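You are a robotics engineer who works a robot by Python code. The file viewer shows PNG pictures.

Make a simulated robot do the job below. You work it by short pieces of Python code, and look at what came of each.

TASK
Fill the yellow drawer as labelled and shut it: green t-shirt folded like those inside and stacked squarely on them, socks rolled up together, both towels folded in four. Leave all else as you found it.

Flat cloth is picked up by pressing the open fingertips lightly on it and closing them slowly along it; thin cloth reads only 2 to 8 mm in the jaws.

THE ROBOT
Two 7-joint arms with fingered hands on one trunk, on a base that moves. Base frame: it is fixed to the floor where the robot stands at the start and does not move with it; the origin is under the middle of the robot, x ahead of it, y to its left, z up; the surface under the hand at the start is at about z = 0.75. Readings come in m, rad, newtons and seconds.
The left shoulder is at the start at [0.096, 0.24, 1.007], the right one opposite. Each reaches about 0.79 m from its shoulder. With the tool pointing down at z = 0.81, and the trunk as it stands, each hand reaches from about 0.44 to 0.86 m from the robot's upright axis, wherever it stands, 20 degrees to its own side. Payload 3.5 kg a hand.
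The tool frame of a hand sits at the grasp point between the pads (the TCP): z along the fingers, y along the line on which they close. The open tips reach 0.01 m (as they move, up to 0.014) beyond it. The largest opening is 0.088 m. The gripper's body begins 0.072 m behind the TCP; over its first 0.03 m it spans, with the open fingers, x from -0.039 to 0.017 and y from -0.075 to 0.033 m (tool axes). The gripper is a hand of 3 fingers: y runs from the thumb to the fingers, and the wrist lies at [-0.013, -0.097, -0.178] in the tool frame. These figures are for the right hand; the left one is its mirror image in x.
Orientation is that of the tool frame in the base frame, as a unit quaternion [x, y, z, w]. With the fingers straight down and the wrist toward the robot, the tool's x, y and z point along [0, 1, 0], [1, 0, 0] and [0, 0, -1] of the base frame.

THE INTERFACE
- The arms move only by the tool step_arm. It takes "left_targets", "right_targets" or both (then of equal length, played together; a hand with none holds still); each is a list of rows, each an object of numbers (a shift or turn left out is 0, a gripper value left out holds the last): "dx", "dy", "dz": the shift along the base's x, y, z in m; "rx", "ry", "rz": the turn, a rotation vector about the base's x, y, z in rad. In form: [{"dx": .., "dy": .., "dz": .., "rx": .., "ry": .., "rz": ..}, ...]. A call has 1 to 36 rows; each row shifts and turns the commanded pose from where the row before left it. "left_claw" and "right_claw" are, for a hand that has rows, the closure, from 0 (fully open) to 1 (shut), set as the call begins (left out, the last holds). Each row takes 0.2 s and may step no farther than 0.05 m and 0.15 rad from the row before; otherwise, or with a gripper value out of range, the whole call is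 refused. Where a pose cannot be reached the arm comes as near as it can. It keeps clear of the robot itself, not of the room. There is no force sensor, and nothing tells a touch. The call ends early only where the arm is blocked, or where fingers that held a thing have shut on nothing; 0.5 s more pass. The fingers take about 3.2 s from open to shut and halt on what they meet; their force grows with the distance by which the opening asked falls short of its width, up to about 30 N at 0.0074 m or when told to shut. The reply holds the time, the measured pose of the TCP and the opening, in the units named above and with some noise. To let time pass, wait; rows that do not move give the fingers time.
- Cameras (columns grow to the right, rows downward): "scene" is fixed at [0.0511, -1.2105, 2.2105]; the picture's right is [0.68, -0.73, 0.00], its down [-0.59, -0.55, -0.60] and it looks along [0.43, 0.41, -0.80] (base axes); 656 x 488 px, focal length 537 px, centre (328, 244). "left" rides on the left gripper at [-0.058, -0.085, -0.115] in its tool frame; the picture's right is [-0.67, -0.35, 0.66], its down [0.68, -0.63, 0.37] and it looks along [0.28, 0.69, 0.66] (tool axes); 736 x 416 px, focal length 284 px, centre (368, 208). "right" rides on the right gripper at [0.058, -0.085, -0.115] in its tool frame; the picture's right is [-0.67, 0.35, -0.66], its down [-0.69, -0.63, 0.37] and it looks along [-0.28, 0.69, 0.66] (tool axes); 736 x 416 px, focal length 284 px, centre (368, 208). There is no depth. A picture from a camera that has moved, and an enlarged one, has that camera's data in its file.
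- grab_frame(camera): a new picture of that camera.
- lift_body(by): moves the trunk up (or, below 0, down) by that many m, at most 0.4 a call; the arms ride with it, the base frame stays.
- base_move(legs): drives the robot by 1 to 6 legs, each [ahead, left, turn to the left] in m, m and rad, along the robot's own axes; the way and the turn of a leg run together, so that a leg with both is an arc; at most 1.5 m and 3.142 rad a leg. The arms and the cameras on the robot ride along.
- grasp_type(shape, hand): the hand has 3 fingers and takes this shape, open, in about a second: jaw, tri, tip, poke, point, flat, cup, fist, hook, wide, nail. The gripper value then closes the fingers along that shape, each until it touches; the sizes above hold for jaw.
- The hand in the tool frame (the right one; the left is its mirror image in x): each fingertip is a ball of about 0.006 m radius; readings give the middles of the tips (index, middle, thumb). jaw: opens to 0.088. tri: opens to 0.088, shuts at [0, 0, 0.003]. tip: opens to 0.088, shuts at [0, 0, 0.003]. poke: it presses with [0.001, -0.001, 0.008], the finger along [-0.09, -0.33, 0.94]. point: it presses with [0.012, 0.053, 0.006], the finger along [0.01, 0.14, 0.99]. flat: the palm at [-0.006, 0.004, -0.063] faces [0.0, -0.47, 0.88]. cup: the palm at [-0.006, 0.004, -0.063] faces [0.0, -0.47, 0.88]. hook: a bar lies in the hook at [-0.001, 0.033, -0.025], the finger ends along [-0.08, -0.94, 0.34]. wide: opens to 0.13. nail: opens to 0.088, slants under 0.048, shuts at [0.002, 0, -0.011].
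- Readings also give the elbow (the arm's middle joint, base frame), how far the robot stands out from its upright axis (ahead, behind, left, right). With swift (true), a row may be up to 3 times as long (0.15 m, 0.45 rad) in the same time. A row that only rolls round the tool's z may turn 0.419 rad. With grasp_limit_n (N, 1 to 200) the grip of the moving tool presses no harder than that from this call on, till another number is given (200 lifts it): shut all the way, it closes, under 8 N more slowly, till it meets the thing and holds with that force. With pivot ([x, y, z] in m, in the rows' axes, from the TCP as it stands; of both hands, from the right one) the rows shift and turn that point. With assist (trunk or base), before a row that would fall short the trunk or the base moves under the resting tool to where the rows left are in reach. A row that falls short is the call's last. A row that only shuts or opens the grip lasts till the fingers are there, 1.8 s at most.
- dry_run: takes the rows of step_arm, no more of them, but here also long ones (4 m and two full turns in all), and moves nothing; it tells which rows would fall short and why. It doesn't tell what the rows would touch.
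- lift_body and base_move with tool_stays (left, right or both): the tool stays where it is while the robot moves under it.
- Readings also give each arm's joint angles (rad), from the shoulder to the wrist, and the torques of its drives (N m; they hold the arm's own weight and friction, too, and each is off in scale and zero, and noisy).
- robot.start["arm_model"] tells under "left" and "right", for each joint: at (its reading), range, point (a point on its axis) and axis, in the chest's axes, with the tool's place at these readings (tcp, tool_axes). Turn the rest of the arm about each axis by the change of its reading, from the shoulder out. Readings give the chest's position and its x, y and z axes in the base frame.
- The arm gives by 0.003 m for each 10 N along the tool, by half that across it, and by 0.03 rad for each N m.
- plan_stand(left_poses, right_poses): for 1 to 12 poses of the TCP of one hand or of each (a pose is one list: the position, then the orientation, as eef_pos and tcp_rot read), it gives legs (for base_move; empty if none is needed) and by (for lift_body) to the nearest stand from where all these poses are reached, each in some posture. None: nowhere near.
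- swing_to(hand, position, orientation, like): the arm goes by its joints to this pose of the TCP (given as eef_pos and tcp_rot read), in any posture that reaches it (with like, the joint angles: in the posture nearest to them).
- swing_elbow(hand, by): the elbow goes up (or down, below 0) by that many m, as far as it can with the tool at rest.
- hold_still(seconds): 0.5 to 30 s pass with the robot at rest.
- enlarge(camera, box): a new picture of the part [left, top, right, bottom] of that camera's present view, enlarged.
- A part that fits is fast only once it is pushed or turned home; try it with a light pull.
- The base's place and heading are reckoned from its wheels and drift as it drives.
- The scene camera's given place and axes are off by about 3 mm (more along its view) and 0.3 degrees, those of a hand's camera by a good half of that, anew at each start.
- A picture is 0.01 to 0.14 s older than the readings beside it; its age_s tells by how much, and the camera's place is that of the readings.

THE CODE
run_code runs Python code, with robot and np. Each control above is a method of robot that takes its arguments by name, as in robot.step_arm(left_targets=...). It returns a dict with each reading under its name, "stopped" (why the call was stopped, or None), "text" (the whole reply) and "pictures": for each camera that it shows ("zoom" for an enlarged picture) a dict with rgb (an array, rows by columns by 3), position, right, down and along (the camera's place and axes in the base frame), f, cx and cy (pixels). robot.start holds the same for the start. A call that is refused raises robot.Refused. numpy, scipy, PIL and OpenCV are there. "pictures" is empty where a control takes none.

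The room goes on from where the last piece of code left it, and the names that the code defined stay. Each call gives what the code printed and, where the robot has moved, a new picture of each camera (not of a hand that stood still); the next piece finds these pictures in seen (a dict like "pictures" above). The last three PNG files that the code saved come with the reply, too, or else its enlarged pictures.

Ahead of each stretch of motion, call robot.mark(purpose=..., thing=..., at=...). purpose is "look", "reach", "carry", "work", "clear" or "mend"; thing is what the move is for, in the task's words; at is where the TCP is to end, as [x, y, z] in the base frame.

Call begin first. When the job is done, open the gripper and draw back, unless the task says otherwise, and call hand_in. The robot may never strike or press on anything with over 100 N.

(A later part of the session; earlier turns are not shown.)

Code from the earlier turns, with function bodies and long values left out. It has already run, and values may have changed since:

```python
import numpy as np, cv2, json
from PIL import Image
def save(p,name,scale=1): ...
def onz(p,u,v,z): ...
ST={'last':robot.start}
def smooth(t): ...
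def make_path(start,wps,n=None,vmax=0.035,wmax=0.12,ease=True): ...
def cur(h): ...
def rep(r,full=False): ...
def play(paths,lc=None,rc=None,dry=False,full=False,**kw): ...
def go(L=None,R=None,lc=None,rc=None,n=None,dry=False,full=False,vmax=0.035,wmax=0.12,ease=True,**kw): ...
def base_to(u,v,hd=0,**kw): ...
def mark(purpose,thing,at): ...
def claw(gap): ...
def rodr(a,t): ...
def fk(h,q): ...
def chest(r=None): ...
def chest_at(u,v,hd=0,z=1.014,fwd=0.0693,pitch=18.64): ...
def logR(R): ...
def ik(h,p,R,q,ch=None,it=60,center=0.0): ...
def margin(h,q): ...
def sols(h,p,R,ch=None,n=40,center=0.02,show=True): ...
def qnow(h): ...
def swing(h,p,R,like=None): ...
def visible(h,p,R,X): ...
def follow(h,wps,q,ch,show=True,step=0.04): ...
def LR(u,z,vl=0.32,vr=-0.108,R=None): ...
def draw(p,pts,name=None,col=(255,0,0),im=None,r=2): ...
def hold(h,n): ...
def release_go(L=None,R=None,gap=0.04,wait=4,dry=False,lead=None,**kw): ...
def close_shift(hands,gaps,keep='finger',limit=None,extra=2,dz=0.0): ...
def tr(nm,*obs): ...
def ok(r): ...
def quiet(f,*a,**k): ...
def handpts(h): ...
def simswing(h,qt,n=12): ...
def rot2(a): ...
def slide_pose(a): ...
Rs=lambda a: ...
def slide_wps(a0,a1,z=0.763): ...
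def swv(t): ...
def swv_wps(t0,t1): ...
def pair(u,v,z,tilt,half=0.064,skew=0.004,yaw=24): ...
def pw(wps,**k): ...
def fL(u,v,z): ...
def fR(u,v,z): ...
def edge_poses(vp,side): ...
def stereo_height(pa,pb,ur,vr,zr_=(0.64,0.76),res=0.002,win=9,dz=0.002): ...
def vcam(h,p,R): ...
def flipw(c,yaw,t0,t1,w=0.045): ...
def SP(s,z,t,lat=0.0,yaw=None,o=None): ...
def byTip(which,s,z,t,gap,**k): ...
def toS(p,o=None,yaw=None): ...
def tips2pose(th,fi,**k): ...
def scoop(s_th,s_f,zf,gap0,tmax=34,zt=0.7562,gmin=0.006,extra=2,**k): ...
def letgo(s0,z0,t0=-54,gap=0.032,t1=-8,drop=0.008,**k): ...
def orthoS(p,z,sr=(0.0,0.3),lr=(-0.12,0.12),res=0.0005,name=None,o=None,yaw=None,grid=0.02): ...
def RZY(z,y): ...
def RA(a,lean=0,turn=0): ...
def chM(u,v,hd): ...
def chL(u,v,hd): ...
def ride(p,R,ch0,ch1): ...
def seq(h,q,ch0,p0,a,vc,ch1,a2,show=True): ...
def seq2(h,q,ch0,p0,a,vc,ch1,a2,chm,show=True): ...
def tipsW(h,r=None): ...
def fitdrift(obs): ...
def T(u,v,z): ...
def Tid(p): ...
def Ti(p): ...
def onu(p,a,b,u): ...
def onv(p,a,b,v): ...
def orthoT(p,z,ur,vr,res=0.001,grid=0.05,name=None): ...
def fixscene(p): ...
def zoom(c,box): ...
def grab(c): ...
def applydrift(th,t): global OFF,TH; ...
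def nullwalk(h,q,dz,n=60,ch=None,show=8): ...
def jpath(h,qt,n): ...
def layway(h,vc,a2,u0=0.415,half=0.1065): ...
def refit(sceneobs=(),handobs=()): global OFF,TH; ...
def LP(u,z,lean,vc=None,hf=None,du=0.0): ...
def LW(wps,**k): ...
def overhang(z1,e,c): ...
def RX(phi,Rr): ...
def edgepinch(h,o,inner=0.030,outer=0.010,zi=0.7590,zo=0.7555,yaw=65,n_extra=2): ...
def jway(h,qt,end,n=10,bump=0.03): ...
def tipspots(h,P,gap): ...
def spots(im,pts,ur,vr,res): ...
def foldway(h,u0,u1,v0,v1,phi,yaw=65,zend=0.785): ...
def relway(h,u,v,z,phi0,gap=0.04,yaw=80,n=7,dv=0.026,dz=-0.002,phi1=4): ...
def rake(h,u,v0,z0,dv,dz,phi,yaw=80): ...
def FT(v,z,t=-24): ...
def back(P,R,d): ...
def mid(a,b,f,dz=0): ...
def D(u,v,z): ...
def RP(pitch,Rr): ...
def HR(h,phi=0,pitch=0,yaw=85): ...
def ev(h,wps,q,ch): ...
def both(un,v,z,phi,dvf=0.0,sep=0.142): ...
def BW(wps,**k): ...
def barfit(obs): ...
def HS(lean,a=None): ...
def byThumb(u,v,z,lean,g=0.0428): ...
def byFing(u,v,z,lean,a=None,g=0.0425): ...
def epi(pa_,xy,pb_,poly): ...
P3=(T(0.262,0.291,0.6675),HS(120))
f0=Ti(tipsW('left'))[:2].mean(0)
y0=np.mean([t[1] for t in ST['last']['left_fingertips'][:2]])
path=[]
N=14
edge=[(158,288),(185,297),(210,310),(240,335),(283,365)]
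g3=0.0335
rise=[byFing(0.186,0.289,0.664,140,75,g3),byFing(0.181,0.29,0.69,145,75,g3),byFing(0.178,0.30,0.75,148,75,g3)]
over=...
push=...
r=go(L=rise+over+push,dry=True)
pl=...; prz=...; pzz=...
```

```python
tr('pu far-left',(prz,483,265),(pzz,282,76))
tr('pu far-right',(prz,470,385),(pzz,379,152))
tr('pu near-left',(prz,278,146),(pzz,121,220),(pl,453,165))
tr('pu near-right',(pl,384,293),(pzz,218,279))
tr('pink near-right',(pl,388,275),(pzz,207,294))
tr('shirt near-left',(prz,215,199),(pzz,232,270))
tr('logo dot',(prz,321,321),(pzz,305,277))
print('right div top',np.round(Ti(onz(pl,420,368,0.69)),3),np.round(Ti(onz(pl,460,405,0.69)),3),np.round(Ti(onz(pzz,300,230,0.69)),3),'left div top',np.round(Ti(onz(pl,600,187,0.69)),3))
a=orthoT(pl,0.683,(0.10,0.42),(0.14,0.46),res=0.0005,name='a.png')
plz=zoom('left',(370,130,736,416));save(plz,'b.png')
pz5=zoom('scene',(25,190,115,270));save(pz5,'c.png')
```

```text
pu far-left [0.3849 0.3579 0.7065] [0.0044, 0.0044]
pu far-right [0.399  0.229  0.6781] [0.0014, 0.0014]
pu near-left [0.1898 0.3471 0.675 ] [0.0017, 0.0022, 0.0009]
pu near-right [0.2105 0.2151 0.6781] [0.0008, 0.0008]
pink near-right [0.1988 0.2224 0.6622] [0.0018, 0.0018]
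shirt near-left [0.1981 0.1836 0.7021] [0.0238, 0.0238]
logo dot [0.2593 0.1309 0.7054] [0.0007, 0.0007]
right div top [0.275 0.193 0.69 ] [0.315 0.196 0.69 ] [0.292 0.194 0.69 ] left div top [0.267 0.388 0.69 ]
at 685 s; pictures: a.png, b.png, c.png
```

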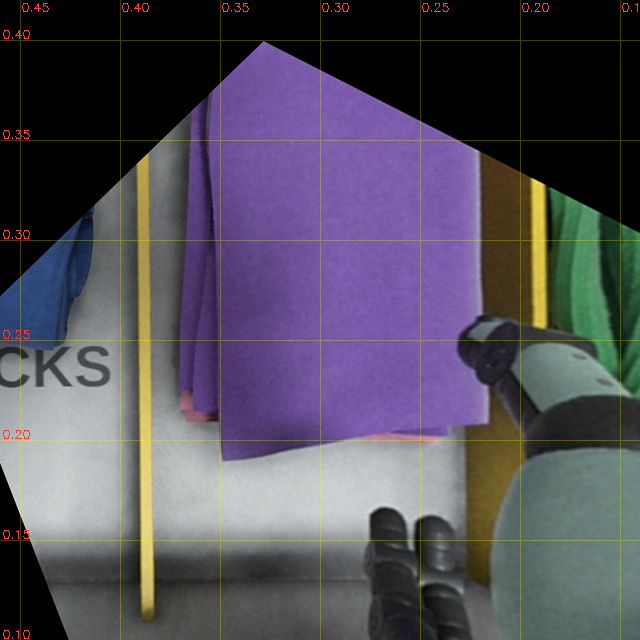

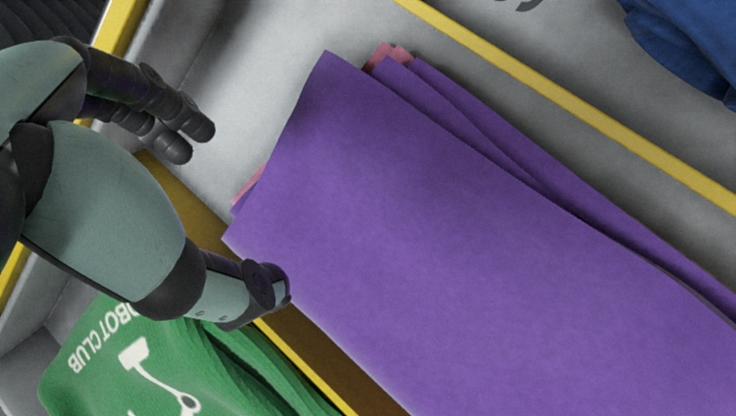

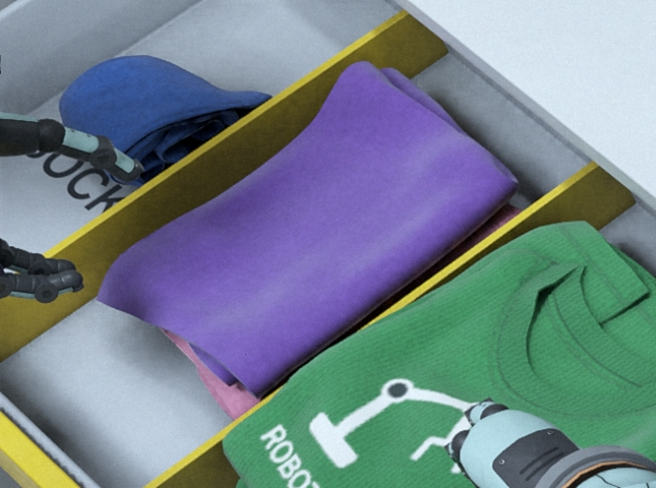

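```python
over=[(T(0.15,0.375,0.785),HS(149,78)),(T(0.075,0.43,0.765),HS(148,80)),(T(0.054,0.432,0.715),HS(139,80)),(T(0.062,0.43,0.684),HS(131,80))]
push=[(T(0.15,0.428,0.68),HS(123,81)),(T(0.30,0.426,0.675),HS(110,83)),(T(0.428,0.425,0.672),HS(100,85))]
o=follow('left',[(tuple(Ti(cur('left')[0])),cur('left')[1])]+[(tuple(Ti(p)),R_) for p,R_ in over+push],qnow('left'),chest())
r=go(L=over+push,dry=True,vmax=0.025)
if ok(r):
    mark('reach','yellow drawer',over[-1][0])
    go(L=over,lc=1,vmax=0.024,grasp_limit_n=10,full=True)
    print(np.round(Ti(tipsW('left')),4))
```

```text
l [0.21 0.3  0.77] e=0.000 m=0.47 [ 0.78  1.45 -0.51  2.04  2.23 -1.79 -1.98] elb [-0.03  0.51  0.98] wr [0.19 0.34 0.97]
l [0.15 0.38 0.78] e=0.000 m=0.40 [ 0.26  1.89 -0.21  2.11  2.32 -1.42 -2.35] elb [-0.1   0.52  1.09] wr [0.14 0.4  0.99]
l [0.08 0.43 0.76] e=0.000 m=0.16 [ 0.58  2.25 -0.95  2.26  2.29 -0.9  -2.84] elb [-0.13  0.49  1.18] wr [0.06 0.45 0.97]
l [0.05 0.43 0.72] e=0.000 m=0.16 [ 0.62  2.19 -1.24  2.33  1.82 -0.5  -2.79] elb [-0.13  0.5   1.16] wr [0.01 0.45 0.91]
l [0.06 0.43 0.68] e=0.000 m=0.20 [ 0.57  2.09 -1.31  2.32  1.17 -0.29 -2.36] elb [-0.12  0.51  1.13] wr [-0.01  0.45  0.87]
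l [0.15 0.43 0.68] e=0.000 m=0.24 [ 0.65  1.91 -1.2   2.17  1.14 -0.39 -2.24] elb [-0.1   0.52  1.09] wr [0.05 0.44 0.86]
l [0.3  0.43 0.68] e=0.000 m=0.43 [ 0.8   1.56 -1.1   1.79  1.11 -0.5  -2.26] elb [-0.05  0.52  1.  ] wr [0.17 0.44 0.83]
l [0.43 0.43 0.67] e=0.000 m=0.53 [ 1.02  1.24 -1.14  1.3   1.17 -0.42 -2.47] elb [0.02 0.48 0.94] wr [0.27 0.43 0.8 ]
dry 30 rows: every row is in reach
left fingertips at the last pose, as now bent (base frame): [[0.4, 0.448, 0.638], [0.399, 0.434, 0.639], [0.41, 0.444, 0.706]]
t=688.5 stopped=None
  L uvz=[0.0618, 0.4304, 0.6849] gap=0.0000 elbow=[-0.12, 0.51, 1.14] err=[-0.2, 0.4, 0.9] 0.4deg
    q=[0.468, 2.11, -1.222, 2.327, 1.127, -0.251, -2.321] tau=[2.03, 10.04, 2.28, 0.8, -0.13, -0.04, -0.01]
  R uvz=[0.2275, -0.1276, 0.8706] gap=0.0333 elbow=[0.04, -0.45, 1.15] err=[-0.1, 2.0, 0.6] 0.3deg
    q=[2.26, 1.361, -2.238, 1.967, 0.066, 0.682, 1.089] tau=[10.45, -0.03, 5.33, -0.75, 0.24, 0.24, -0.03]
  base uv=[-0.266, -0.002] hd=-0.8 chest=[-0.197, -0.002, 1.02] trunk=[-0.109, 0.345]
  >> left joints allow a turn about the tool's z of: [3.491, 0.0]
[[0.0636 0.4343 0.6811]
 [0.0632 0.4212 0.6827]
 [0.0678 0.4304 0.6883]]
at 689 s; pictures: scene, left
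```

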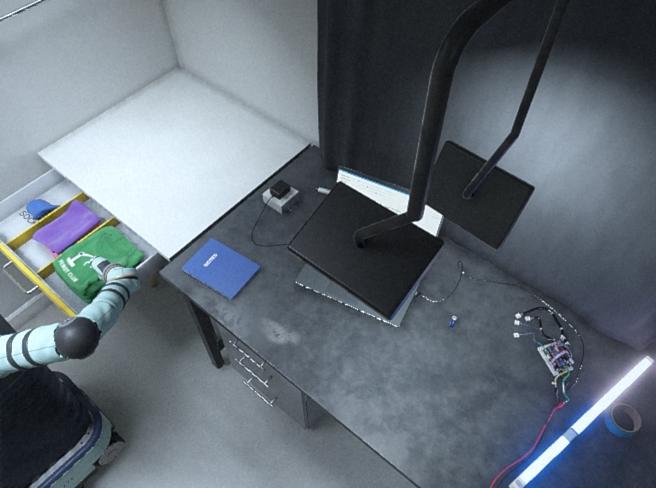

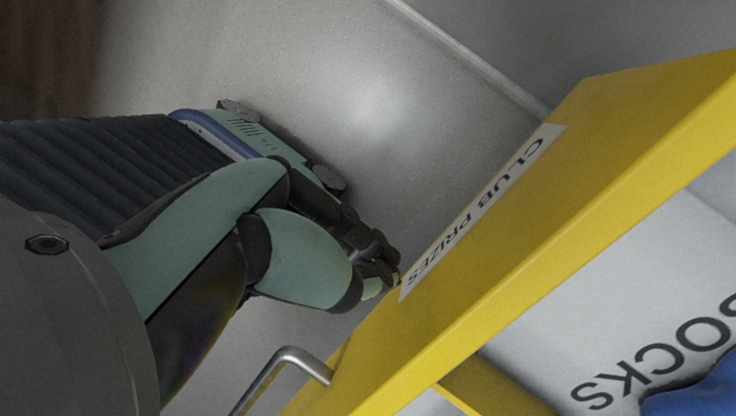

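```python
pl=grab('left')
for u_ in(0.083,0.09,0.095):
    print(u_,[np.round(onu(pl,*xy,u_),3).tolist() for xy in[(583,78),(385,298),(735,85),(335,416),(330,380)]])
print('post base by z',np.round(Ti(onz(pl,330,378,0.668)),4))
push=[(T(0.15,0.429,0.680),HS(123,81)),(T(0.30,0.427,0.676),HS(110,83)),(T(0.428,0.425,0.673),HS(100,85))]
r=go(L=push,dry=True,vmax=0.02)
```

```text
0.083 [[0.083, 0.553, 0.653], [0.083, 0.396, 0.663], [0.083, 0.543, 0.74], [0.083, 0.379, 0.733], [0.083, 0.348, 0.697]]
0.09 [[0.09, 0.561, 0.627], [0.09, 0.378, 0.639], [0.09, 0.548, 0.728], [0.09, 0.359, 0.72], [0.09, 0.323, 0.678]]
0.095 [[0.095, 0.566, 0.609], [0.095, 0.366, 0.621], [0.095, 0.552, 0.719], [0.095, 0.344, 0.71], [0.095, 0.305, 0.665]]
post base by z [0.0926 0.3115 0.668 ]
dry 22 rows: every row is in reach
left fingertips at the last pose, as now bent (base frame): [[0.405, 0.448, 0.671], [0.405, 0.434, 0.672], [0.405, 0.443, 0.679]]
at 689 s; pictures: scene
```

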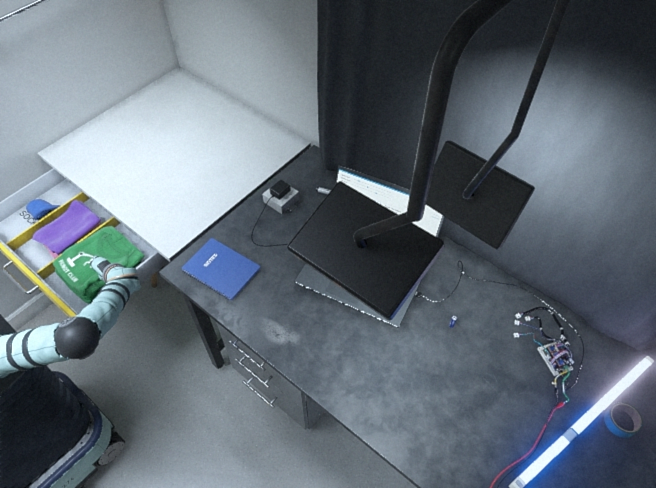

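```python
mark('work','yellow drawer',T(0.449,0.425,0.673))
go(L=push,vmax=0.02,full=True)
print(np.round(Ti(tipsW('left')),4))
pl=grab('left');pr=grab('right')
pzz=zoom('scene',(50,160,190,290));save(pzz,'a.png')
```

```text
t=693.4 stopped=None
  L uvz=[0.4276, 0.4249, 0.6739] gap=0.0000 elbow=[0.01, 0.48, 0.93] err=[-0.4, -0.1, 0.9] 0.3deg
    q=[0.948, 1.234, -1.014, 1.34, 1.148, -0.487, -2.477] tau=[10.86, 8.77, 5.64, 0.5, -0.16, 0.18, -0.09]
  R uvz=[0.2277, -0.1279, 0.8705] gap=0.0333 elbow=[0.04, -0.45, 1.15] err=[0.1, 1.7, 0.5] 0.2deg
    q=[2.262, 1.363, -2.239, 1.97, 0.066, 0.681, 1.091] tau=[11.09, 0.76, 5.26, -0.3, 0.26, 0.17, 0.03]
  base uv=[-0.266, -0.002] hd=-0.8 chest=[-0.196, -0.002, 1.02] trunk=[-0.109, 0.345]
  >> left joints allow a turn about the tool's z of: [2.967, -0.349]
[[0.431  0.4293 0.6735]
 [0.4295 0.4144 0.6729]
 [0.4289 0.4231 0.6755]]
at 693 s; pictures: scene, left, a.png
```

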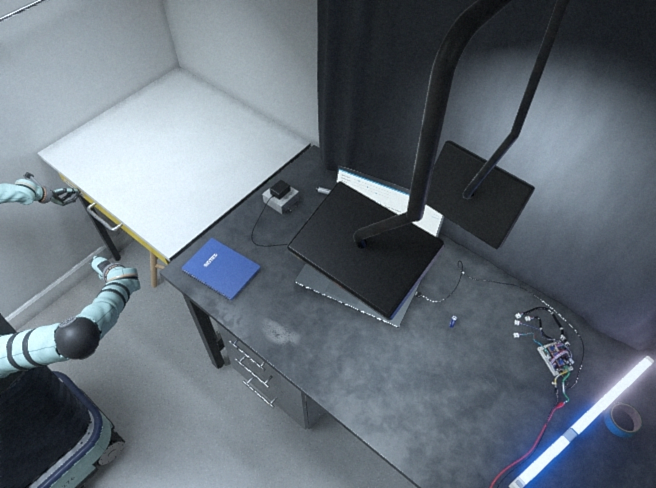

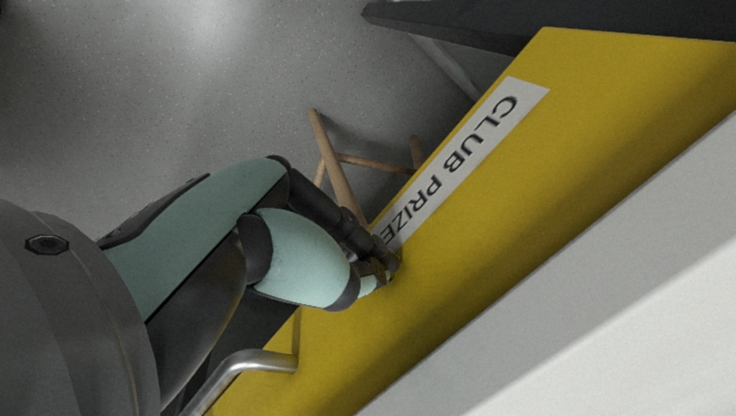

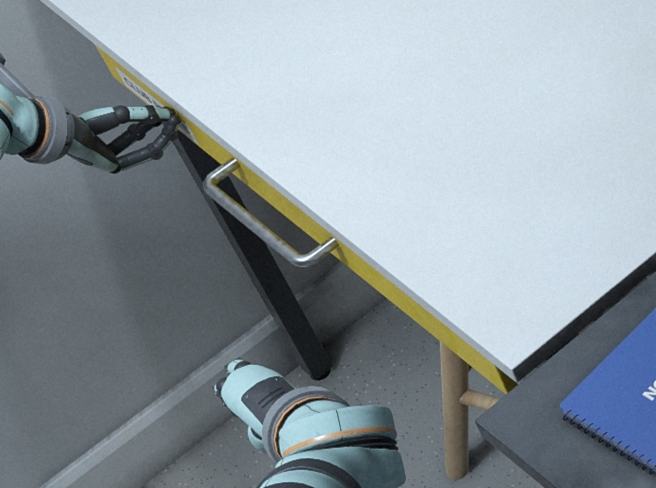

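```python
ps=grab('scene');s0=fixscene(robot.start['pictures']['scene'])
a=orthoT(ps,0.668,(0.36,0.50),(0.10,0.38),res=0.0004,name='a.png')
b=orthoT(s0,0.668,(0.36,0.50),(0.10,0.38),res=0.0004,name='b.png')
c_=orthoT(pzz,0.668,(0.36,0.50),(0.10,0.38),res=0.0004,name='c.png')
```

```text
at 693 s; pictures: a.png, b.png, c.png
```

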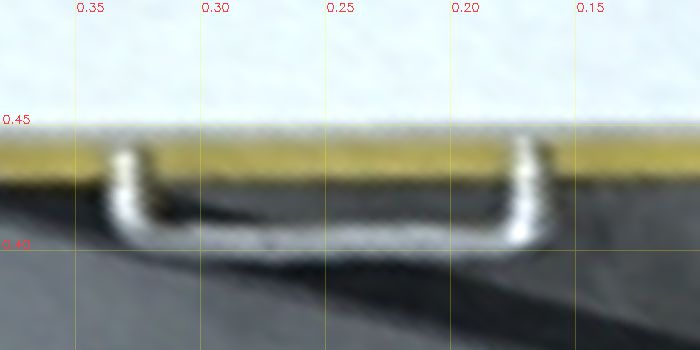

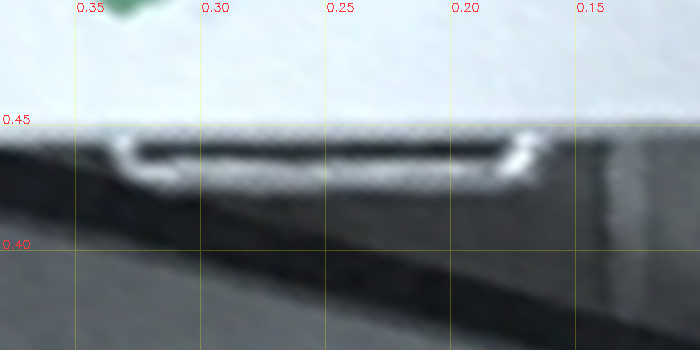

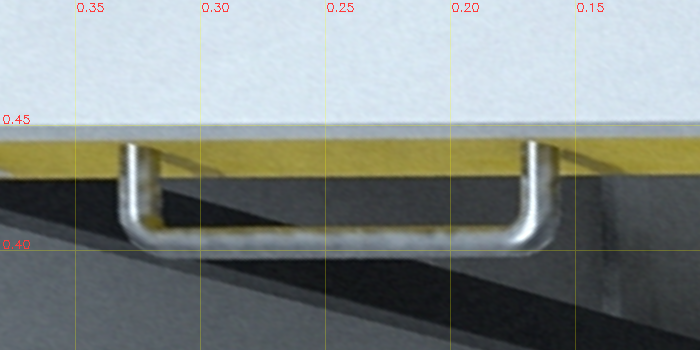

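```python
mark('work','yellow drawer',T(0.456,0.425,0.671))
path=[(T(u_,0.425,0.673-0.002*min(1,(i+1)/4)),HS(100-2*min(1,(i+1)/4),85)) for i,u_ in enumerate([0.432,0.438,0.444,0.449,0.452,0.4545,0.4565])]
r=play({'left':path},dry=True)
if ok(r):
    play({'left':path},full=True)
    print(ST['last']['left_fingertips'],np.round(Ti(tipsW('left')),4))
    ps=grab('scene');pzz=zoom('scene',(50,160,190,290));save(pzz,'b.png')
    a=orthoT(ps,0.668,(0.36,0.50),(0.10,0.38),res=0.0004,name='a.png')
    c_=orthoT(pzz,0.668,(0.36,0.50),(0.10,0.38),res=0.0004,name='c.png')
```

```text
dry 7 rows: every row is in reach
left fingertips at the last pose, as now bent (base frame): [[0.433, 0.449, 0.672], [0.433, 0.435, 0.669], [0.432, 0.442, 0.673]]
t=695.2 stopped=None
  L uvz=[0.4545, 0.4259, 0.6716] gap=0.0000 elbow=[0.03, 0.46, 0.92] err=[-2.0, 0.9, 0.6] 0.3deg
    q=[1.012, 1.157, -1.052, 1.187, 1.241, -0.419, -2.63] tau=[13.79, 8.75, 6.27, 0.15, -0.25, 0.77, -0.08]
  R uvz=[0.2271, -0.128, 0.8708] gap=0.0333 elbow=[0.04, -0.45, 1.15] err=[-0.5, 1.6, 0.8] 0.2deg
    q=[2.262, 1.363, -2.238, 1.97, 0.066, 0.681, 1.091] tau=[10.47, 0.0, 5.37, -1.19, 0.23, 0.24, 0.0]
  base uv=[-0.266, -0.002] hd=-0.8 chest=[-0.197, -0.002, 1.02] trunk=[-0.109, 0.345]
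  >> left joints allow a turn about the tool's z of: [2.443, 0.0]
[[-0.0055, -0.0015, 0.0019], [0.0092, 0.002, 0.0031], [0.0025, -0.0013, 0.0006]] [[0.457  0.4312 0.6727]
 [0.4564 0.4165 0.6694]
 [0.455  0.4234 0.6728]]
at 695 s; pictures: scene, left, b.png, a.png, c.png
```

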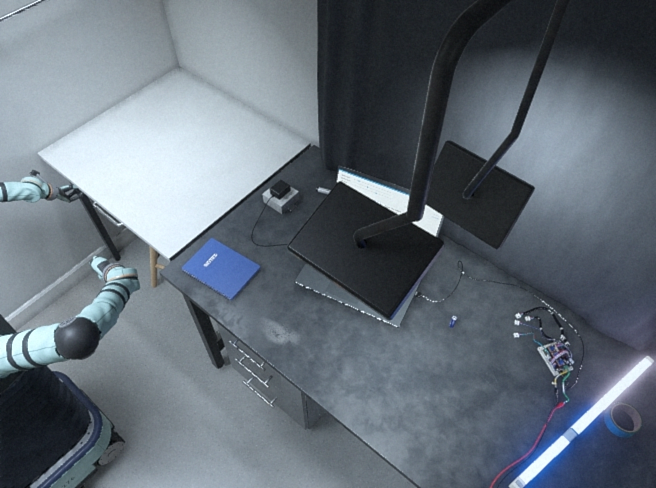

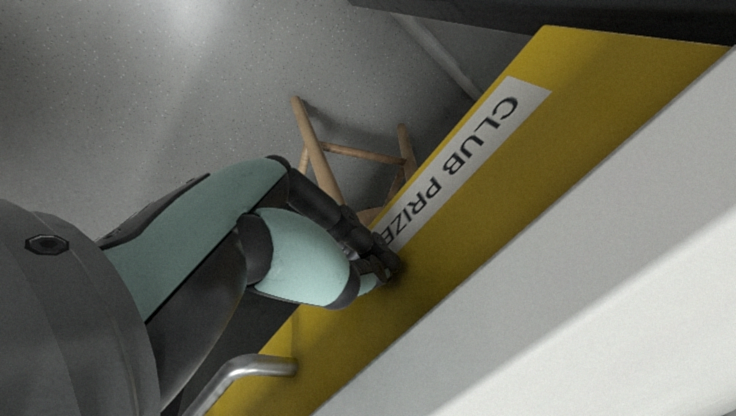

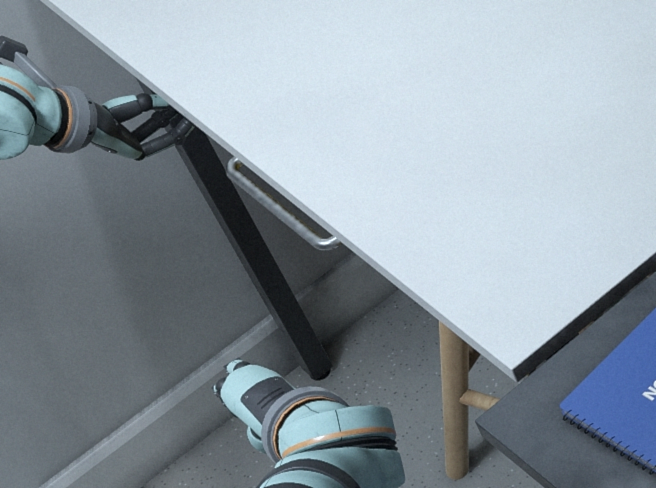

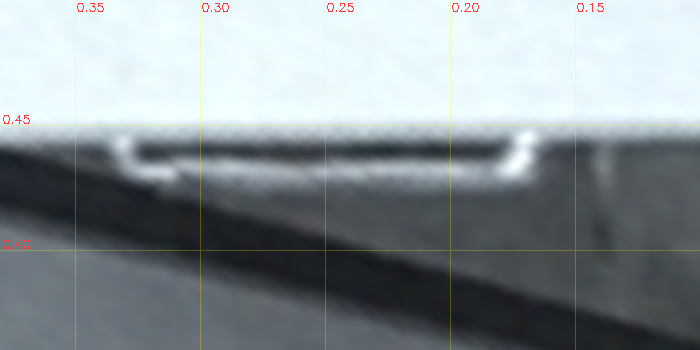

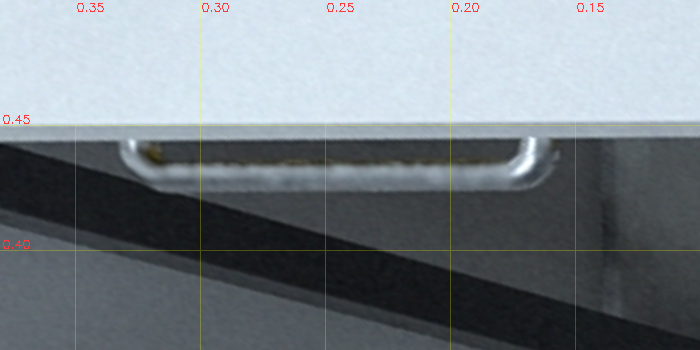

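```python
E=(T(0.26,0.41,0.74),HS(108,82))
path=make_path(cur('left'),[(T(0.385,0.425,0.674),HS(99,85)),E],vmax=0.028)
k=next(i for i,(p_,_) in enumerate(path) if Ti(p_)[0]<0.385)+1
r=play({'left':path},dry=True)
if ok(r):
    mark('clear','yellow drawer',E[0])
    play({'left':path[:k]})
    play({'left':path[k:]},lc=0,grasp_limit_n=200)
    robot.hold_still(seconds=2.0)
    ps=grab('scene')
    Image.fromarray(np.hstack([robot.start['pictures']['scene']['rgb'],ps['rgb']])).save('a.png')
    c_=orthoT(zoom('scene',(50,160,190,290)),0.668,(0.36,0.50),(0.10,0.38),res=0.0004,name='c.png')
    save(grab('left'),'b.png')
```

```text
dry 9 rows: every row is in reach
left fingertips at the last pose, as now bent (base frame): [[0.238, 0.423, 0.741], [0.237, 0.409, 0.738], [0.236, 0.416, 0.741]]
t=696.4 stopped=None
  L uvz=[0.3652, 0.4248, 0.6777] gap=0.0000 elbow=[-0.03, 0.51, 0.94] err=[-0.4, 0.6, 0.7] 0.3deg
  R uvz=[0.2275, -0.128, 0.8705] gap=0.0333 elbow=[0.04, -0.45, 1.15] err=[-0.1, 1.6, 0.5] 0.2deg
  base uv=[-0.266, -0.002] hd=-0.8 chest=[-0.197, -0.002, 1.02] trunk=[-0.109, 0.345]
  >> left joints allow a turn about the tool's z of: [4.014, -0.175]
t=697.8 stopped=None
  L uvz=[0.2598, 0.4101, 0.7408] gap=0.0801 elbow=[-0.09, 0.53, 1.06] err=[-0.2, 0.1, 0.8] 0.3deg
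  R uvz=[0.2275, -0.1281, 0.8704] gap=0.0333 elbow=[0.04, -0.45, 1.14] err=[-0.1, 1.5, 0.4] 0.2deg
  base uv=[-0.266, -0.002] hd=-0.8 chest=[-0.196, -0.002, 1.019] trunk=[-0.109, 0.345]
  >> left joints allow a turn about the tool's z of: [3.491, -0.175]
at 702 s; pictures: scene, left, a.png, c.png, b.png
```

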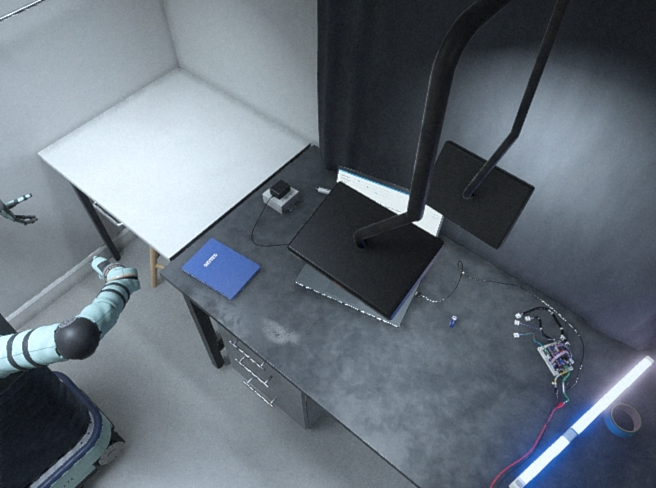

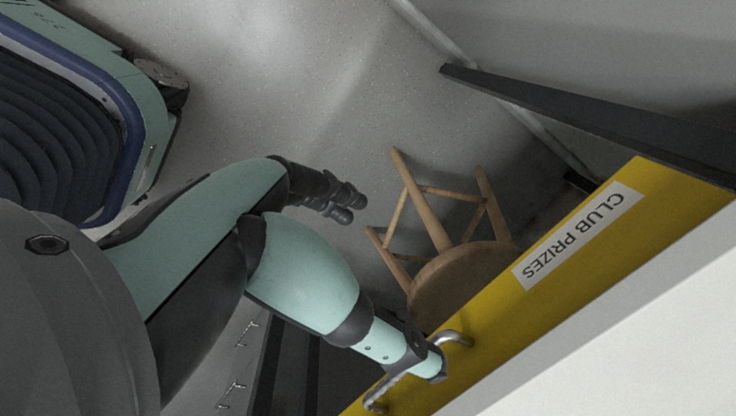

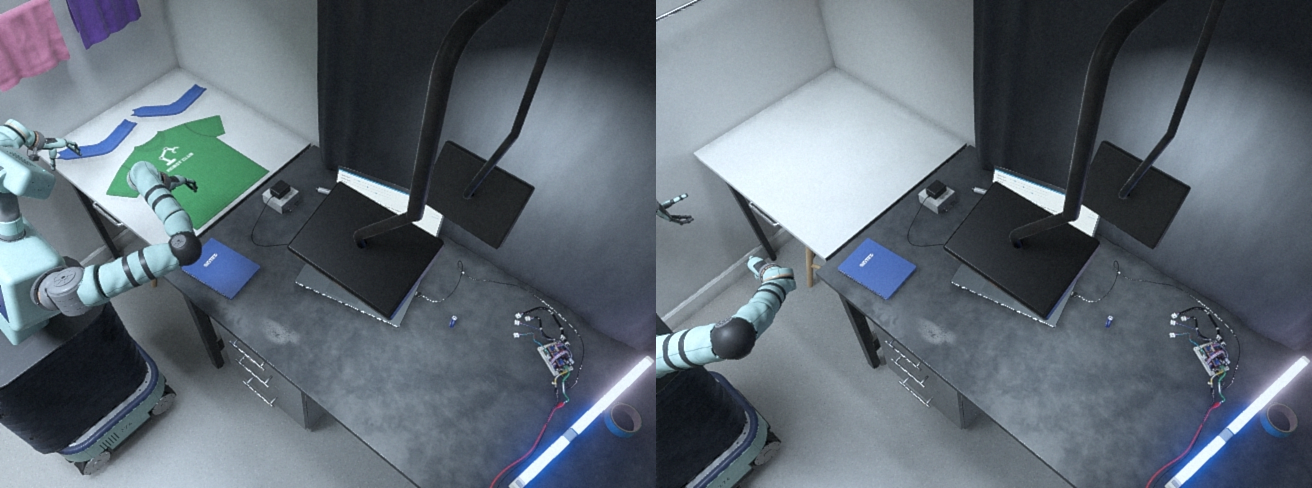

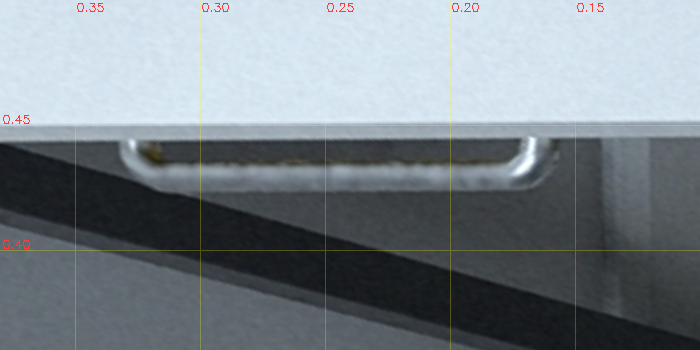

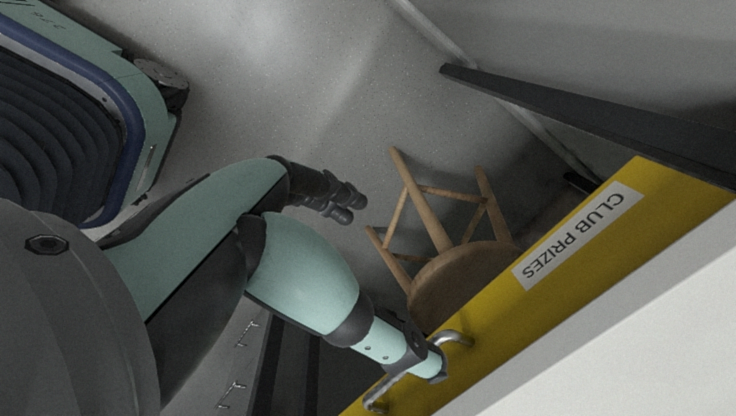

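Request:
hand_in()

```text
Handed in.
```

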